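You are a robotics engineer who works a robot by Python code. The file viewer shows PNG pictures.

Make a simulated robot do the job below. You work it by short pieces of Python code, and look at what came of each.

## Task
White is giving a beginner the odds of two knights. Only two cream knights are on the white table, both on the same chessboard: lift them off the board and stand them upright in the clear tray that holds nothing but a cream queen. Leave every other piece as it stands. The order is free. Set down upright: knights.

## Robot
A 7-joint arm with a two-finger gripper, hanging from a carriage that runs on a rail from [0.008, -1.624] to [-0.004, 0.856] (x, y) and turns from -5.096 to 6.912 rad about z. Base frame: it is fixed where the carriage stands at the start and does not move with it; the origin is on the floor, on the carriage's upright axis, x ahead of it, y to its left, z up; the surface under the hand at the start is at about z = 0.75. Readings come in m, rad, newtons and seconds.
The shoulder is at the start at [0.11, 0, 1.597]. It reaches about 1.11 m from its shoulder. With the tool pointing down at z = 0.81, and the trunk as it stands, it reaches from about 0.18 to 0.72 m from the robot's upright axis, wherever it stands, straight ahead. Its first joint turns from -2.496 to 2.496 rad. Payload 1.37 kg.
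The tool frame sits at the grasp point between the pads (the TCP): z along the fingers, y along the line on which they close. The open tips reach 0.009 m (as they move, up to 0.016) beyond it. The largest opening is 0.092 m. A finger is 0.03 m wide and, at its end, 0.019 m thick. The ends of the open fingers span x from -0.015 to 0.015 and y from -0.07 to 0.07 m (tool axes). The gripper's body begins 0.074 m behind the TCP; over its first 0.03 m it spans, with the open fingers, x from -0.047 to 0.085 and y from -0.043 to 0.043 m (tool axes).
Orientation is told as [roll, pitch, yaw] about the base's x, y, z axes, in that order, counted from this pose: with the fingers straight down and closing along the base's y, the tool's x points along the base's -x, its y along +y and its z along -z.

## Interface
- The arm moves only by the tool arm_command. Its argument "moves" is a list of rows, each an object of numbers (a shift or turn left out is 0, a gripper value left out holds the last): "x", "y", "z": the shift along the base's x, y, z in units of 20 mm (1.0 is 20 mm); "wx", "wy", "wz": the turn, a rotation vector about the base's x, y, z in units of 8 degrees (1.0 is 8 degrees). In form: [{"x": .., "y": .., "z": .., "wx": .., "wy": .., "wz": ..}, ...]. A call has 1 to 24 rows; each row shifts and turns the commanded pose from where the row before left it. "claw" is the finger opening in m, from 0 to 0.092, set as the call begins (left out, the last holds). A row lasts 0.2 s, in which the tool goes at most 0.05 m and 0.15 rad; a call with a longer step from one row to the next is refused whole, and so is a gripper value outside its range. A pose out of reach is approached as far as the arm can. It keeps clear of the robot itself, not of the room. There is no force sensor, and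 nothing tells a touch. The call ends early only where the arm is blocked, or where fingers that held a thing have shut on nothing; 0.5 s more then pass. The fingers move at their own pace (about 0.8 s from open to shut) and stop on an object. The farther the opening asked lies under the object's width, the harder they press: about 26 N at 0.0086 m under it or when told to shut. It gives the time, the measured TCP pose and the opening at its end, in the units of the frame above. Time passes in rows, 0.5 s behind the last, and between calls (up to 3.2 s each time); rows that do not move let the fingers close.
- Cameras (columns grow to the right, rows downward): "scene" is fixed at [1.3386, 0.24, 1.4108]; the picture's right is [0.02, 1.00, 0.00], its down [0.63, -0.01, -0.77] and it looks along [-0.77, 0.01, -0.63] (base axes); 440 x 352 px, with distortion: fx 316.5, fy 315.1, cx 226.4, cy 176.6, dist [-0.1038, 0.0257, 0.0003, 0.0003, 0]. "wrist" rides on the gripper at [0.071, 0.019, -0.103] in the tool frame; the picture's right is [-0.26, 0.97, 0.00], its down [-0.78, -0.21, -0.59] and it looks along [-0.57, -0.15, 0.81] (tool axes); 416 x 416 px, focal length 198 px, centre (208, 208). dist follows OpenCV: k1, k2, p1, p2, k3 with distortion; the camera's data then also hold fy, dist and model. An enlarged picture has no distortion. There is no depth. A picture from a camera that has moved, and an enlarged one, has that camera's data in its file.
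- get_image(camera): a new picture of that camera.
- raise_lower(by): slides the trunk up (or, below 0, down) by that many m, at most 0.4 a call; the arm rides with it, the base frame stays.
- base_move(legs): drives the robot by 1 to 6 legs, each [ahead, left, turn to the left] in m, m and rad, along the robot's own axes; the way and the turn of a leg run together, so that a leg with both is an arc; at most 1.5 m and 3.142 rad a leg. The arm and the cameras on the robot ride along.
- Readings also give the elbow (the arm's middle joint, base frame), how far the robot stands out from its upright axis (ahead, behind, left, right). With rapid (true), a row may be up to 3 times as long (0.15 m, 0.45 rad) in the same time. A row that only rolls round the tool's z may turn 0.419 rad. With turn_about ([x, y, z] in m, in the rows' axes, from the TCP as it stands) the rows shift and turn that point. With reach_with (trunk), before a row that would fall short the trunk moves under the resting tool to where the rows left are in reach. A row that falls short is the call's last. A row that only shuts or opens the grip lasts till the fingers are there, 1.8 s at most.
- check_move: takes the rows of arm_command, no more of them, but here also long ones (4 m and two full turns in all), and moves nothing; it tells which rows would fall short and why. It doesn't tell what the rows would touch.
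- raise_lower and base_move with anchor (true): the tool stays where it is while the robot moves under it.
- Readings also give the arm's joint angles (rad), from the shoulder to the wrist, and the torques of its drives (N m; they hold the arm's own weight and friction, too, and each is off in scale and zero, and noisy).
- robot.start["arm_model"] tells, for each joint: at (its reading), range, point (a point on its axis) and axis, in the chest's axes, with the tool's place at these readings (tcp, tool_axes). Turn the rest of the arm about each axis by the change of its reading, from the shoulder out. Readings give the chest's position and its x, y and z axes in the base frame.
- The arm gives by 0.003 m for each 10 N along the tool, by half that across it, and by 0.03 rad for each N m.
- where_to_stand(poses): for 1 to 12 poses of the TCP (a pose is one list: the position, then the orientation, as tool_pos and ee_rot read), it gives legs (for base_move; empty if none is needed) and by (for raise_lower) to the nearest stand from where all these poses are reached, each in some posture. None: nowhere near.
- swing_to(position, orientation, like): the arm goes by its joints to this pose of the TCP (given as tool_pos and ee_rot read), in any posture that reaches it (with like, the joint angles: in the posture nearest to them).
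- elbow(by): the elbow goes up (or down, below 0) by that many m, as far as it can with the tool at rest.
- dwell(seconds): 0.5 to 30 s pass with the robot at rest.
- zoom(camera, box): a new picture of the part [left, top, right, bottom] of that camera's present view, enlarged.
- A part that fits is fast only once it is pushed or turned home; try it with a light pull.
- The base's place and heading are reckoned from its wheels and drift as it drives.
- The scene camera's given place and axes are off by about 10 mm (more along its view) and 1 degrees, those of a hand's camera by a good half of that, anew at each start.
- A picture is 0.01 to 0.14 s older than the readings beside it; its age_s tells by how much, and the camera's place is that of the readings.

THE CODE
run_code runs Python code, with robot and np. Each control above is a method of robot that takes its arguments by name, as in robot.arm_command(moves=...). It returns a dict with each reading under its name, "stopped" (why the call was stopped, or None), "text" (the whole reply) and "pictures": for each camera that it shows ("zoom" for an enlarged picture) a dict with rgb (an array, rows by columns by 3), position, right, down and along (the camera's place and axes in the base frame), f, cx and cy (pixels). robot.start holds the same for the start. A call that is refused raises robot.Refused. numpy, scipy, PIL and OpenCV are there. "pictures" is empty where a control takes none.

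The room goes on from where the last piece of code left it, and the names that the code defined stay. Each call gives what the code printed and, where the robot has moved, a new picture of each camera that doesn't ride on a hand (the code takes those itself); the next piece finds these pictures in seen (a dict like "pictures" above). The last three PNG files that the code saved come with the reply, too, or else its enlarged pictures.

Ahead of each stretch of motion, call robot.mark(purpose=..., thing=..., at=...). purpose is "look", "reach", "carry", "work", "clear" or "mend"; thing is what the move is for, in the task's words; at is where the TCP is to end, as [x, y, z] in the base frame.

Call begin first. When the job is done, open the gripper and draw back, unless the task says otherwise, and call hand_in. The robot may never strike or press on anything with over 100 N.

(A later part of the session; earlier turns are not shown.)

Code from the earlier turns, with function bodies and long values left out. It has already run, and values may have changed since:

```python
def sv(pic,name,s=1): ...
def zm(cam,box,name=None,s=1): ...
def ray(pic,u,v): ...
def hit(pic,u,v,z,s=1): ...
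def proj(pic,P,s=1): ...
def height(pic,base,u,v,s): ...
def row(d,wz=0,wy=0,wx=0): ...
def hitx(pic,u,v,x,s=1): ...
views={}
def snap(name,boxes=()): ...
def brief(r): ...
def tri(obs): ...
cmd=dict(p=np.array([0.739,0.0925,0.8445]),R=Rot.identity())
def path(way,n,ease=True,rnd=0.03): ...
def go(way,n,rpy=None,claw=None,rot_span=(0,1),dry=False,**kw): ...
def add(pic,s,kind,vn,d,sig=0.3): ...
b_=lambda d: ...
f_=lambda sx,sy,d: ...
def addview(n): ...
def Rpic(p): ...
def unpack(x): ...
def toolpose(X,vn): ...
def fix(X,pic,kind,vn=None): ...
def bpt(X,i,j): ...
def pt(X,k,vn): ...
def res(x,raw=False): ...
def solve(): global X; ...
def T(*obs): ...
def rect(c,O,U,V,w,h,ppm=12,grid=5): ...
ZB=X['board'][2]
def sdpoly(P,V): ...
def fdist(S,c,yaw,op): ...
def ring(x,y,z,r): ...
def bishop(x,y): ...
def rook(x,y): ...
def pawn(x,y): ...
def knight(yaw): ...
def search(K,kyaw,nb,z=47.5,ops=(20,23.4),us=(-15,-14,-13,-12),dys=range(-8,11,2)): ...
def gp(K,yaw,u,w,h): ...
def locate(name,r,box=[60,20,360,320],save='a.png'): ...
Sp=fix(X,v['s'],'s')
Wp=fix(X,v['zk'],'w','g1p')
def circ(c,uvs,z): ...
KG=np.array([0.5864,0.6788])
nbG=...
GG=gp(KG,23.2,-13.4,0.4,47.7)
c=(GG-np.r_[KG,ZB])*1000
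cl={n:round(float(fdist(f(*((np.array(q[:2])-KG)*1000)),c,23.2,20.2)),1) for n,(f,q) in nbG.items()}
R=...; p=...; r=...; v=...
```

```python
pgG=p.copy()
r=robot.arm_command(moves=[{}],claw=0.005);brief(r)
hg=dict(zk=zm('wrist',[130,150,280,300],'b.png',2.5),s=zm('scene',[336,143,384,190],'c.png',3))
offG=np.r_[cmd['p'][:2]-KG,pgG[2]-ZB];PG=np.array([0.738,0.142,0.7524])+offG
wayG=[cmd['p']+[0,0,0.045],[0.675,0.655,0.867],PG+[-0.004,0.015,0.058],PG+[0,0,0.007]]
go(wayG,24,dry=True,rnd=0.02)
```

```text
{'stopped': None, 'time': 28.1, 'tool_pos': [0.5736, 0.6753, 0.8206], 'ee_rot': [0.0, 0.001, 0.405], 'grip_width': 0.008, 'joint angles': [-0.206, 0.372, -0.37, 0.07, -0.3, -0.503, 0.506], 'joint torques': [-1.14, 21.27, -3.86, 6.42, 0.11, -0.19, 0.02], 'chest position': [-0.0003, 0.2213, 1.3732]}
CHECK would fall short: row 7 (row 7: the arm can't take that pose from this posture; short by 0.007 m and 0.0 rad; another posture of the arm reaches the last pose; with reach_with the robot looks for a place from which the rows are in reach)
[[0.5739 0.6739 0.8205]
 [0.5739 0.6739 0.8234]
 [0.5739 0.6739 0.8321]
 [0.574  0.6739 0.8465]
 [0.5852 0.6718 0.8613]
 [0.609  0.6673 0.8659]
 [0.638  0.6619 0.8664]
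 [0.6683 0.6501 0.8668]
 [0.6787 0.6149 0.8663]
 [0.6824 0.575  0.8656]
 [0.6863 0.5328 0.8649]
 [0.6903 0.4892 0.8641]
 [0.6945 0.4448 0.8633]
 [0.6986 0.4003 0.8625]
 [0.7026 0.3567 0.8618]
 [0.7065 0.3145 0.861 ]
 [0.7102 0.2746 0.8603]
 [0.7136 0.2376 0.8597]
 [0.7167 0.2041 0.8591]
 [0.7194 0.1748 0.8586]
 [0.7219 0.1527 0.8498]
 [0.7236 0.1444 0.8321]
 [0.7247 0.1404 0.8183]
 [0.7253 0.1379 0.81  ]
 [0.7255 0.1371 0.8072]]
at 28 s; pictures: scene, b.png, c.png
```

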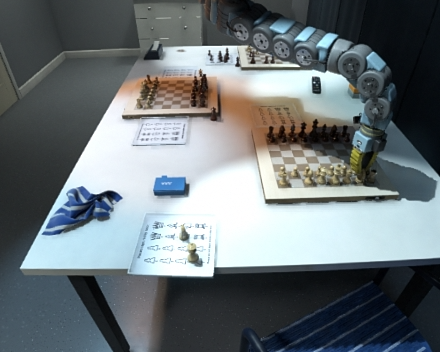

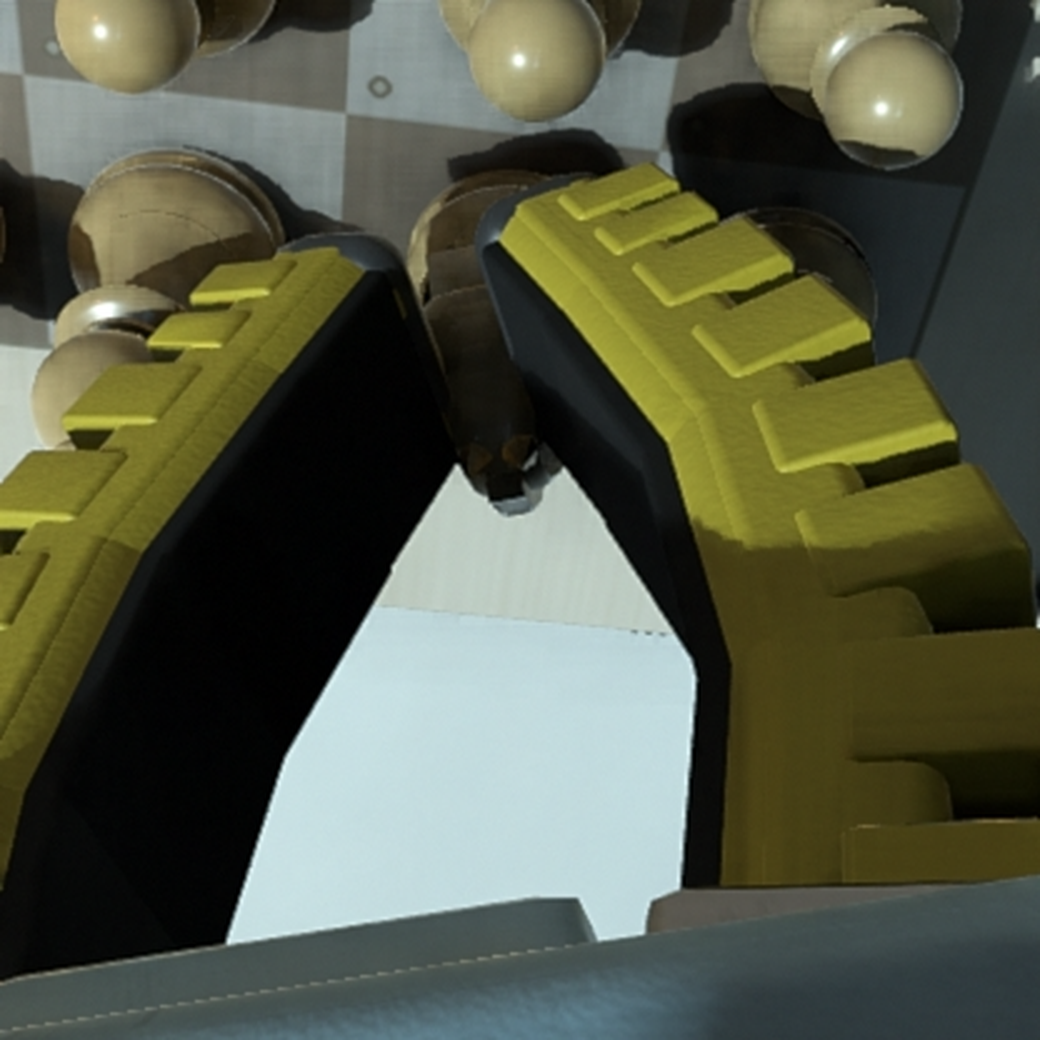

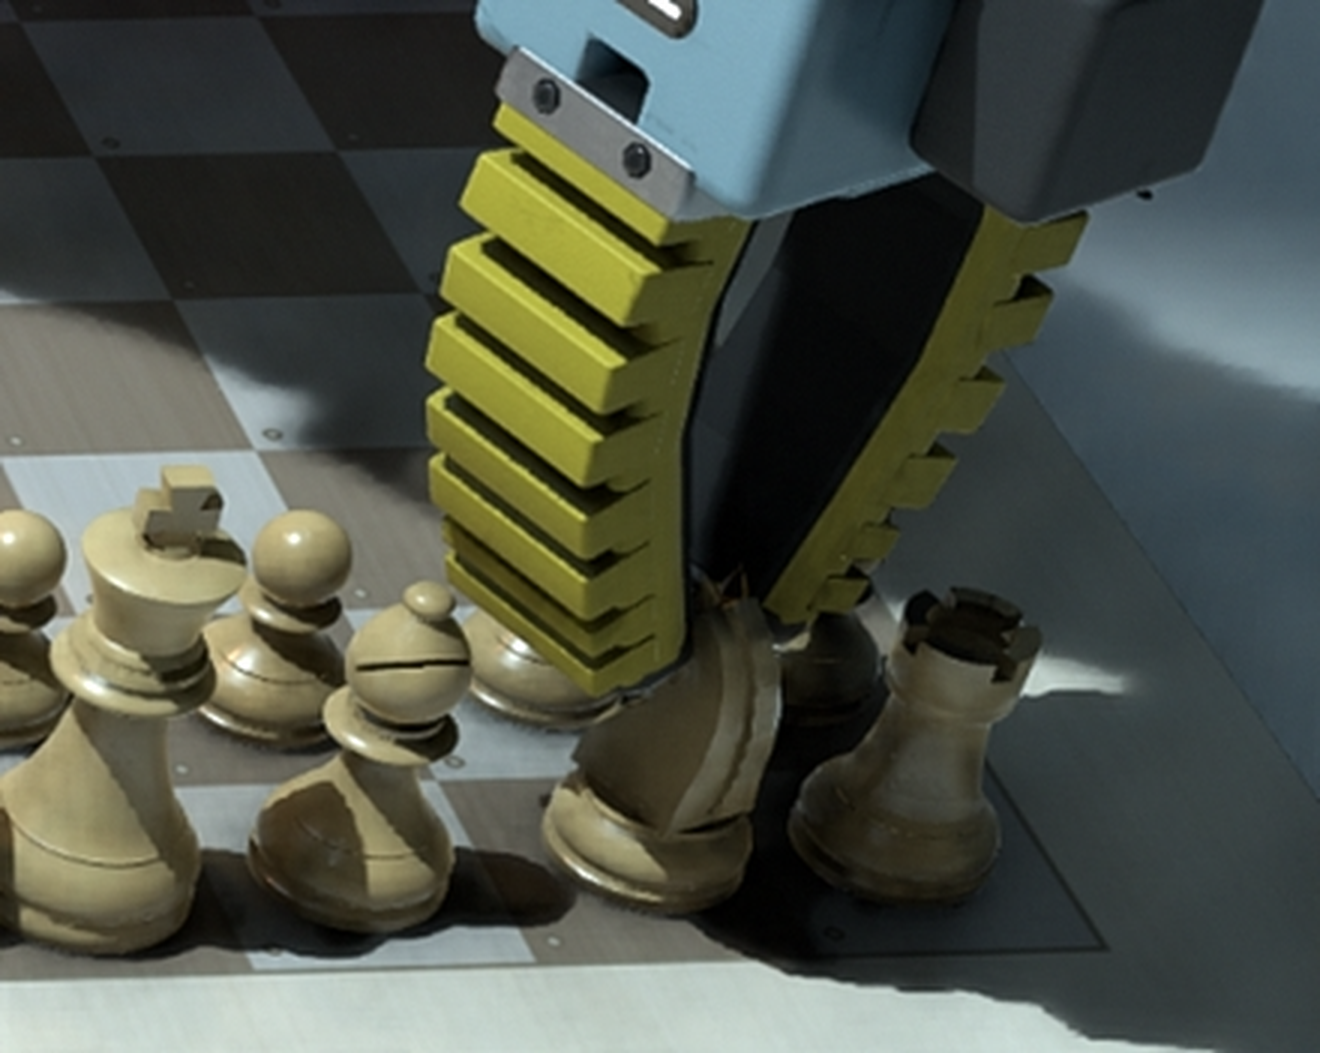

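```python
robot.mark(purpose='carry',thing='second cream knight',at=PG.tolist())
wayG=[cmd['p']+[0,0,0.066],[0.635,0.628,0.889],PG+[-0.002,0.012,0.058],PG+[0,0,0.007]]
r=go(wayG,24,rnd=0.02)
if r:
    v=snap('t2',[[60,60,360,360],[130,150,280,300]]);v['pose']=(r['tool_pos'],r['ee_rot']);sv(v['z'][1],'b.png',2.5)
    v['s']=zm('scene',[160,195,215,250],'c.png',3)
    zm('scene',[245,105,405,215],'a.png',2)
```

```text
{'stopped': None, 'time': 33.3, 'tool_pos': [0.7255, 0.1383, 0.8097], 'ee_rot': [0.0, 0.001, 0.405], 'grip_width': 0.008, 'joint angles': [0.756, 0.29, -0.421, 0.15, -0.503, -0.55, -0.496], 'joint torques': [-0.46, 20.06, -6.66, 6.58, -0.12, -0.13, -0.01], 'chest position': [-0.0009, 0.2207, 1.3738]}
cmd [0.7255 0.1371 0.8072]
at 33 s; pictures: scene, b.png, c.png, a.png
```

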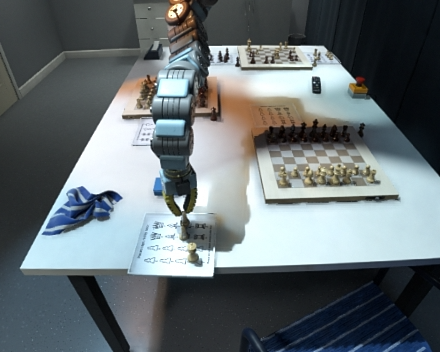

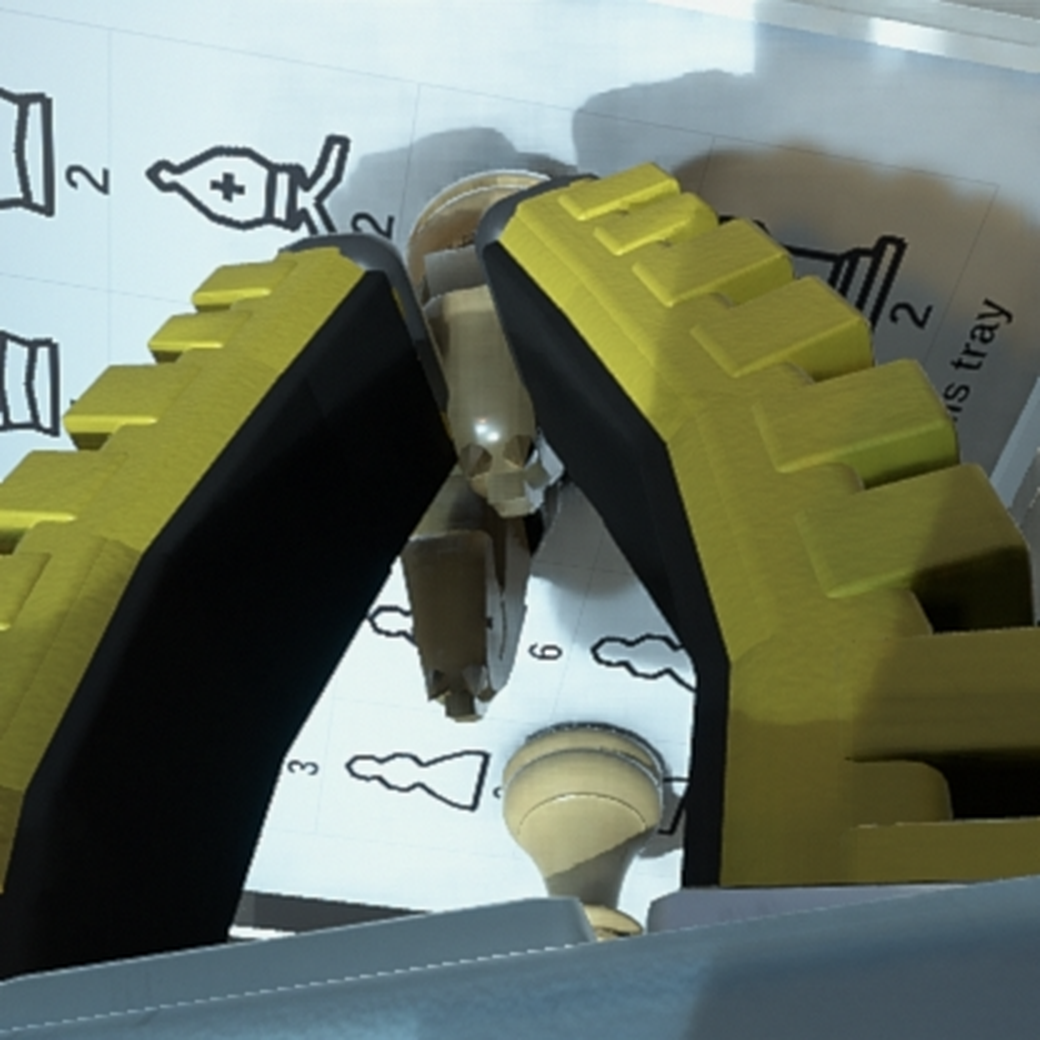

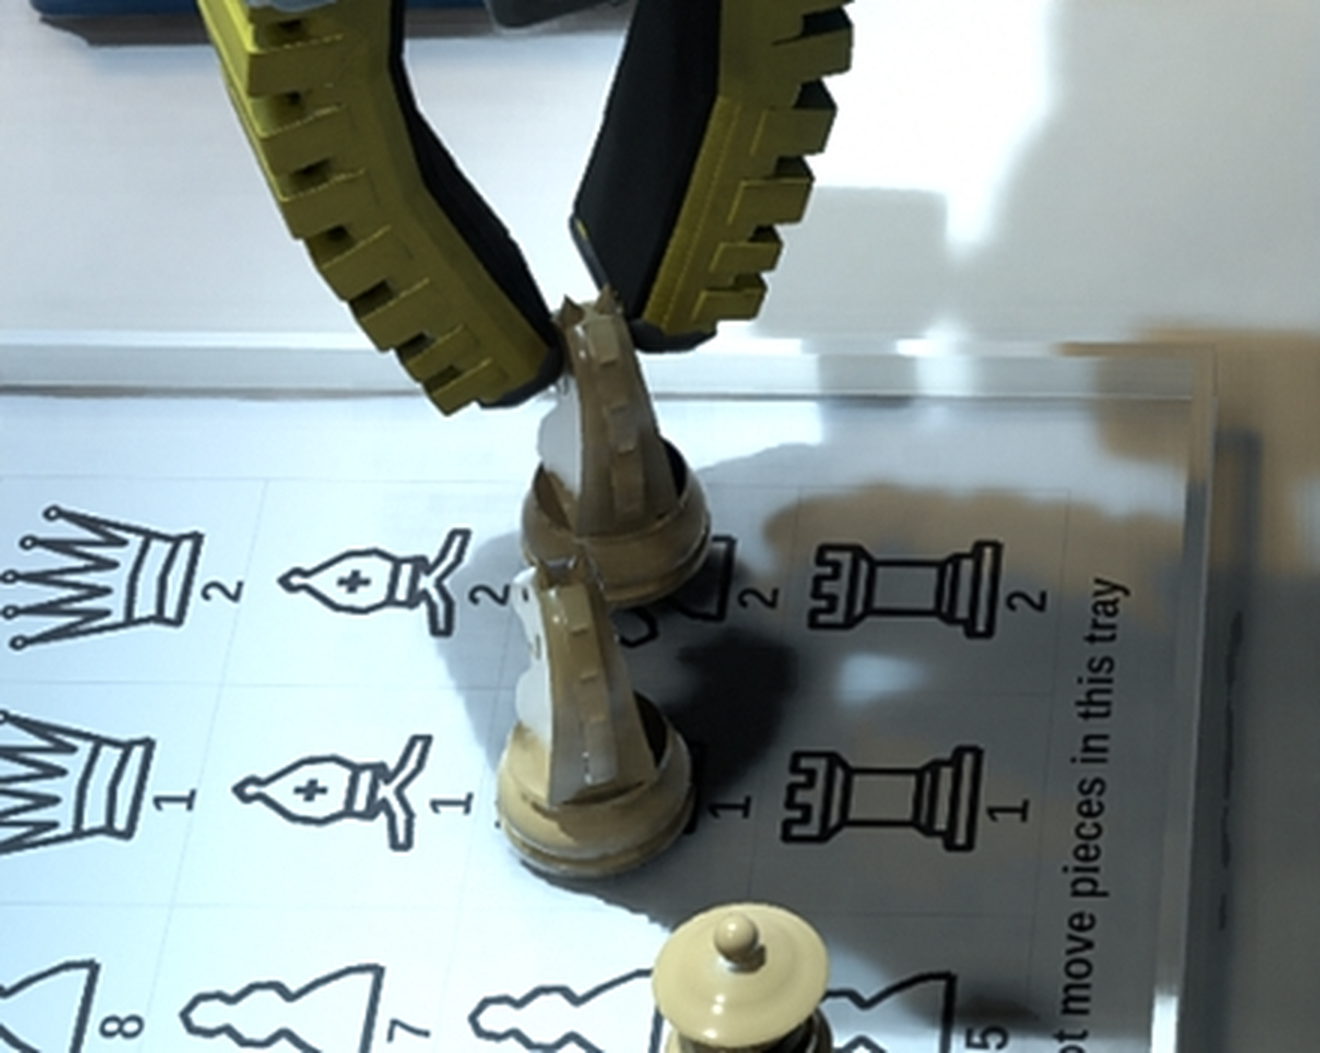

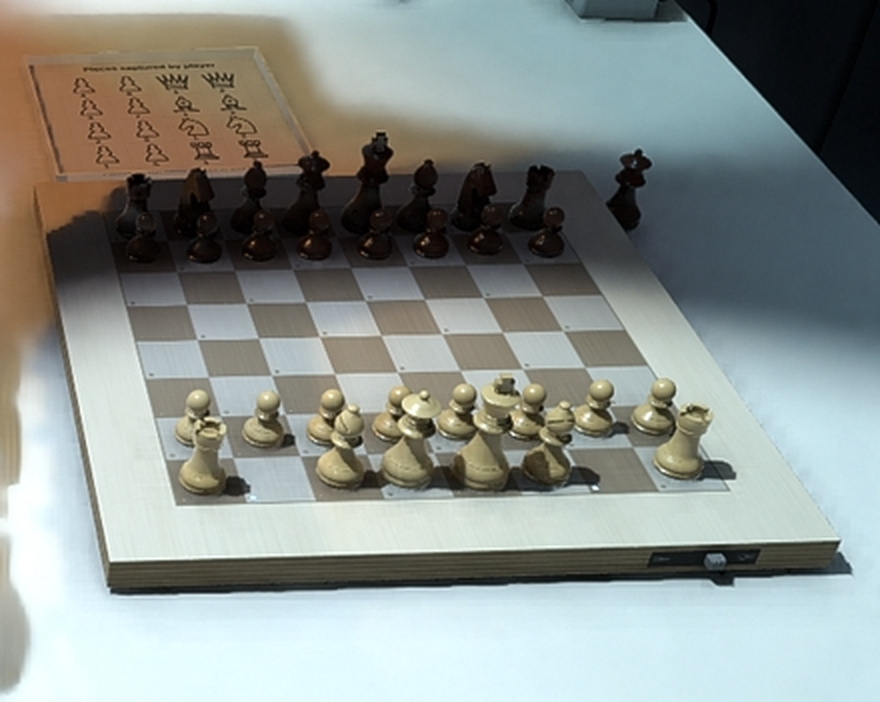

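```python
v=views['t2'];Wt=fix(X,v['z'][1],'w','t2');St=fix(X,v['s'],'s')
eL=T((Wt,(477,463),2.5),(St,(566,296),3));eR=T((Wt,(519,454),2.5),(St,(605,282),3));fl=T((Wt,(228,186),2.5),(St,(354,581),3));f2=T((Wt,(904,240),2.5),(St,(1000,543),3))
print(eL,eR,fl,f2)
gap=(eL[0][2]+eR[0][2])/2-0.0487-(fl[0][2]+f2[0][2])/2;print('gap',gap)
if 0.005<gap<0.0105:
    r=go([cmd['p']-[0,0,gap+0.0002]],3)
    zm('scene',[160,195,215,250],'c.png',3)
```

```text
(array([0.736 , 0.1391, 0.809 ]), 0.8) (array([0.7338, 0.1439, 0.8094]), 0.2) (array([0.7376, 0.1027, 0.7527]), 0.3) (array([0.7325, 0.1966, 0.7526]), 0.3)
gap 0.007833024901249708
{'stopped': None, 'time': 34.3, 'tool_pos': [0.7252, 0.1381, 0.8015], 'ee_rot': [0.0, 0.001, 0.405], 'grip_width': 0.0089, 'joint angles': [0.75, 0.291, -0.414, 0.143, -0.492, -0.541, -0.49], 'joint torques': [-0.94, 16.07, -5.04, 4.07, 0.01, 0.25, 0.05], 'chest position': [-0.0009, 0.2208, 1.3739]}
cmd [0.7255 0.1371 0.7992]
at 34 s; pictures: scene, c.png
```

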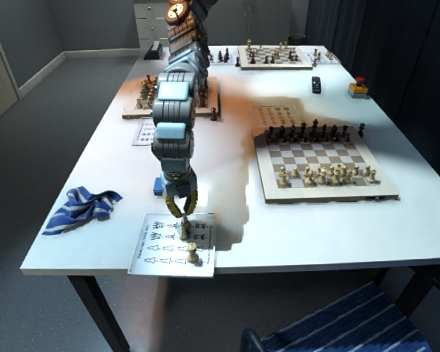

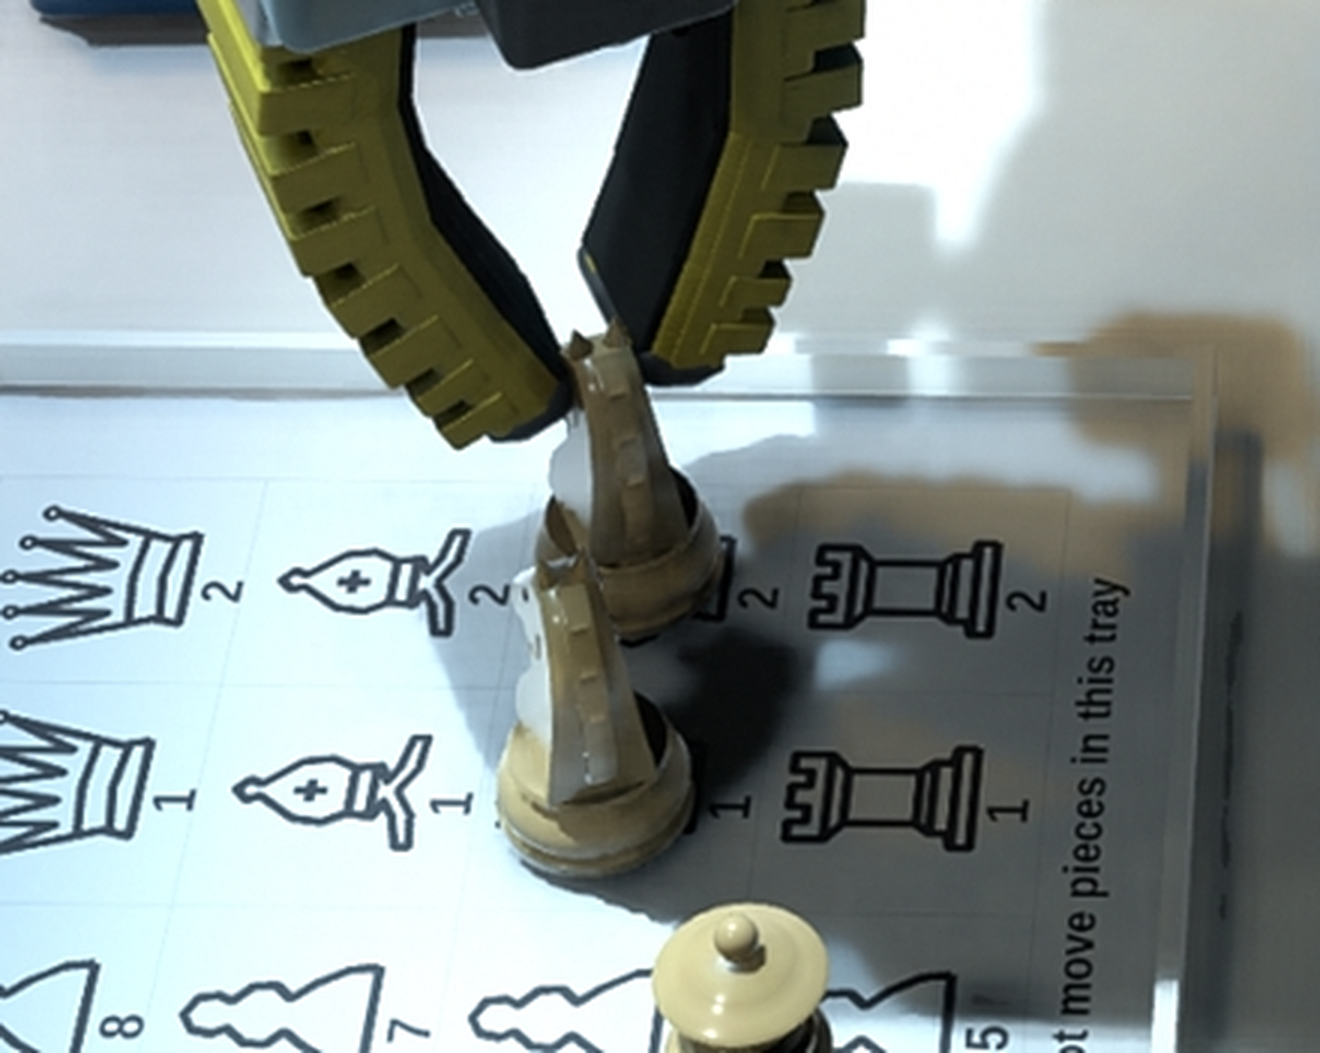

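```python
end=cmd['p']+[0,0,0.13]
robot.mark(purpose='clear',thing='second cream knight',at=end.tolist())
r=robot.arm_command(moves=[{}],claw=0.04);brief(r)
r=go([end],7,claw=0.092)
zm('scene',[125,205,225,285],'a.png',2.5)
zm('wrist',[110,60,330,280],'b.png',2.5)
zm('scene',[245,105,405,215],'c.png',2)
```

```text
{'stopped': None, 'time': 35.1, 'tool_pos': [0.725, 0.1392, 0.8002], 'ee_rot': [0.0, 0.001, 0.405], 'grip_width': 0.0409, 'joint angles': [0.749, 0.293, -0.412, 0.143, -0.489, -0.541, -0.489], 'joint torques': [-0.62, 20.14, -6.29, 6.56, -0.06, -0.15, 0.01], 'chest position': [-0.001, 0.2208, 1.3738]}
{'stopped': None, 'time': 37.0, 'tool_pos': [0.7247, 0.1381, 0.9301], 'ee_rot': [-0.001, -0.002, 0.405], 'grip_width': 0.0914, 'joint angles': [0.836, 0.295, -0.545, 0.215, -0.656, -0.658, -0.559], 'joint torques': [-1.1, 18.34, -6.84, 6.39, 0.04, -0.12, 0.04], 'chest position': [-0.001, 0.2207, 1.3737]}
cmd [0.7255 0.1371 0.9292]
at 37 s; pictures: scene, a.png, b.png, c.png
```

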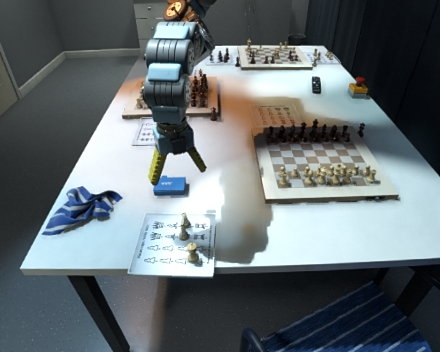

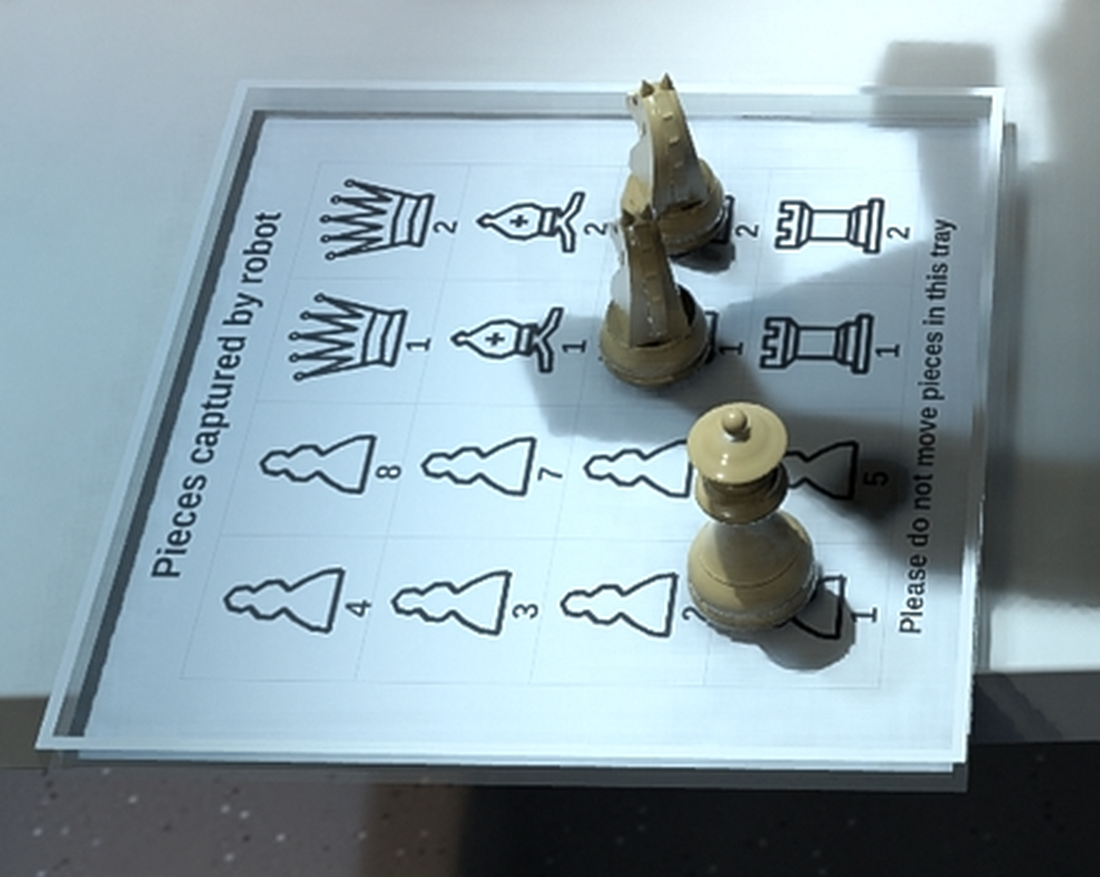

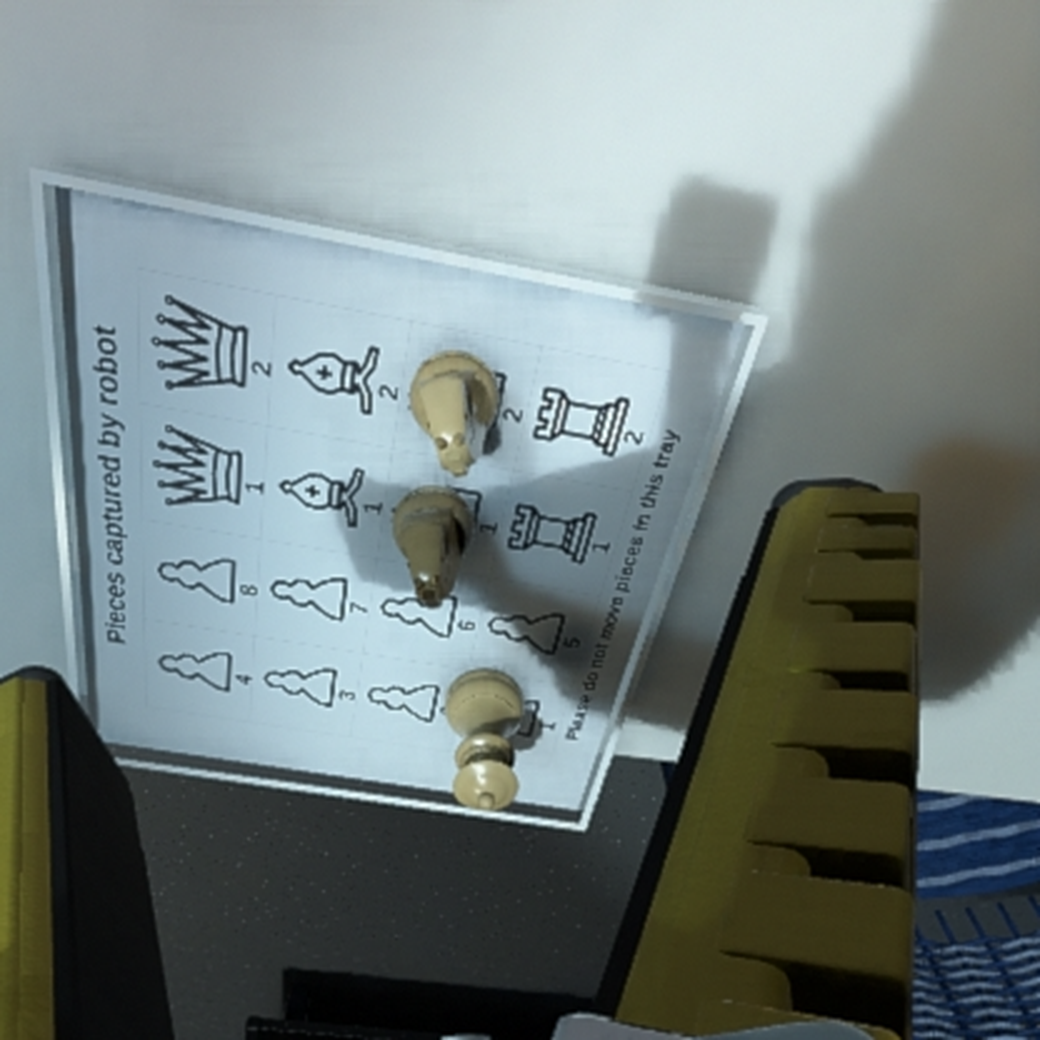

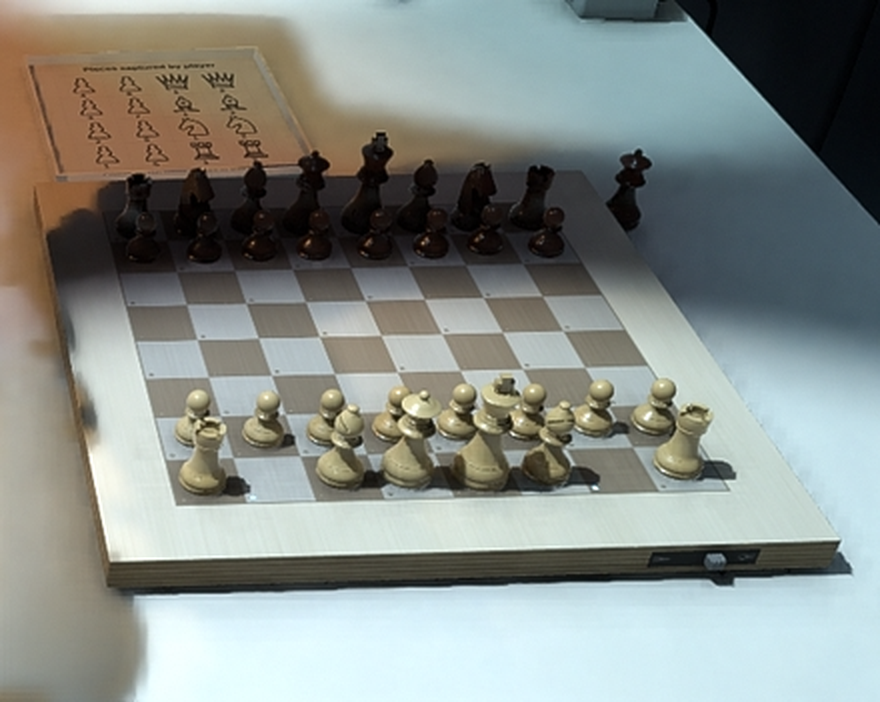

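Request:
hand_in()

```text
Handed in.
```

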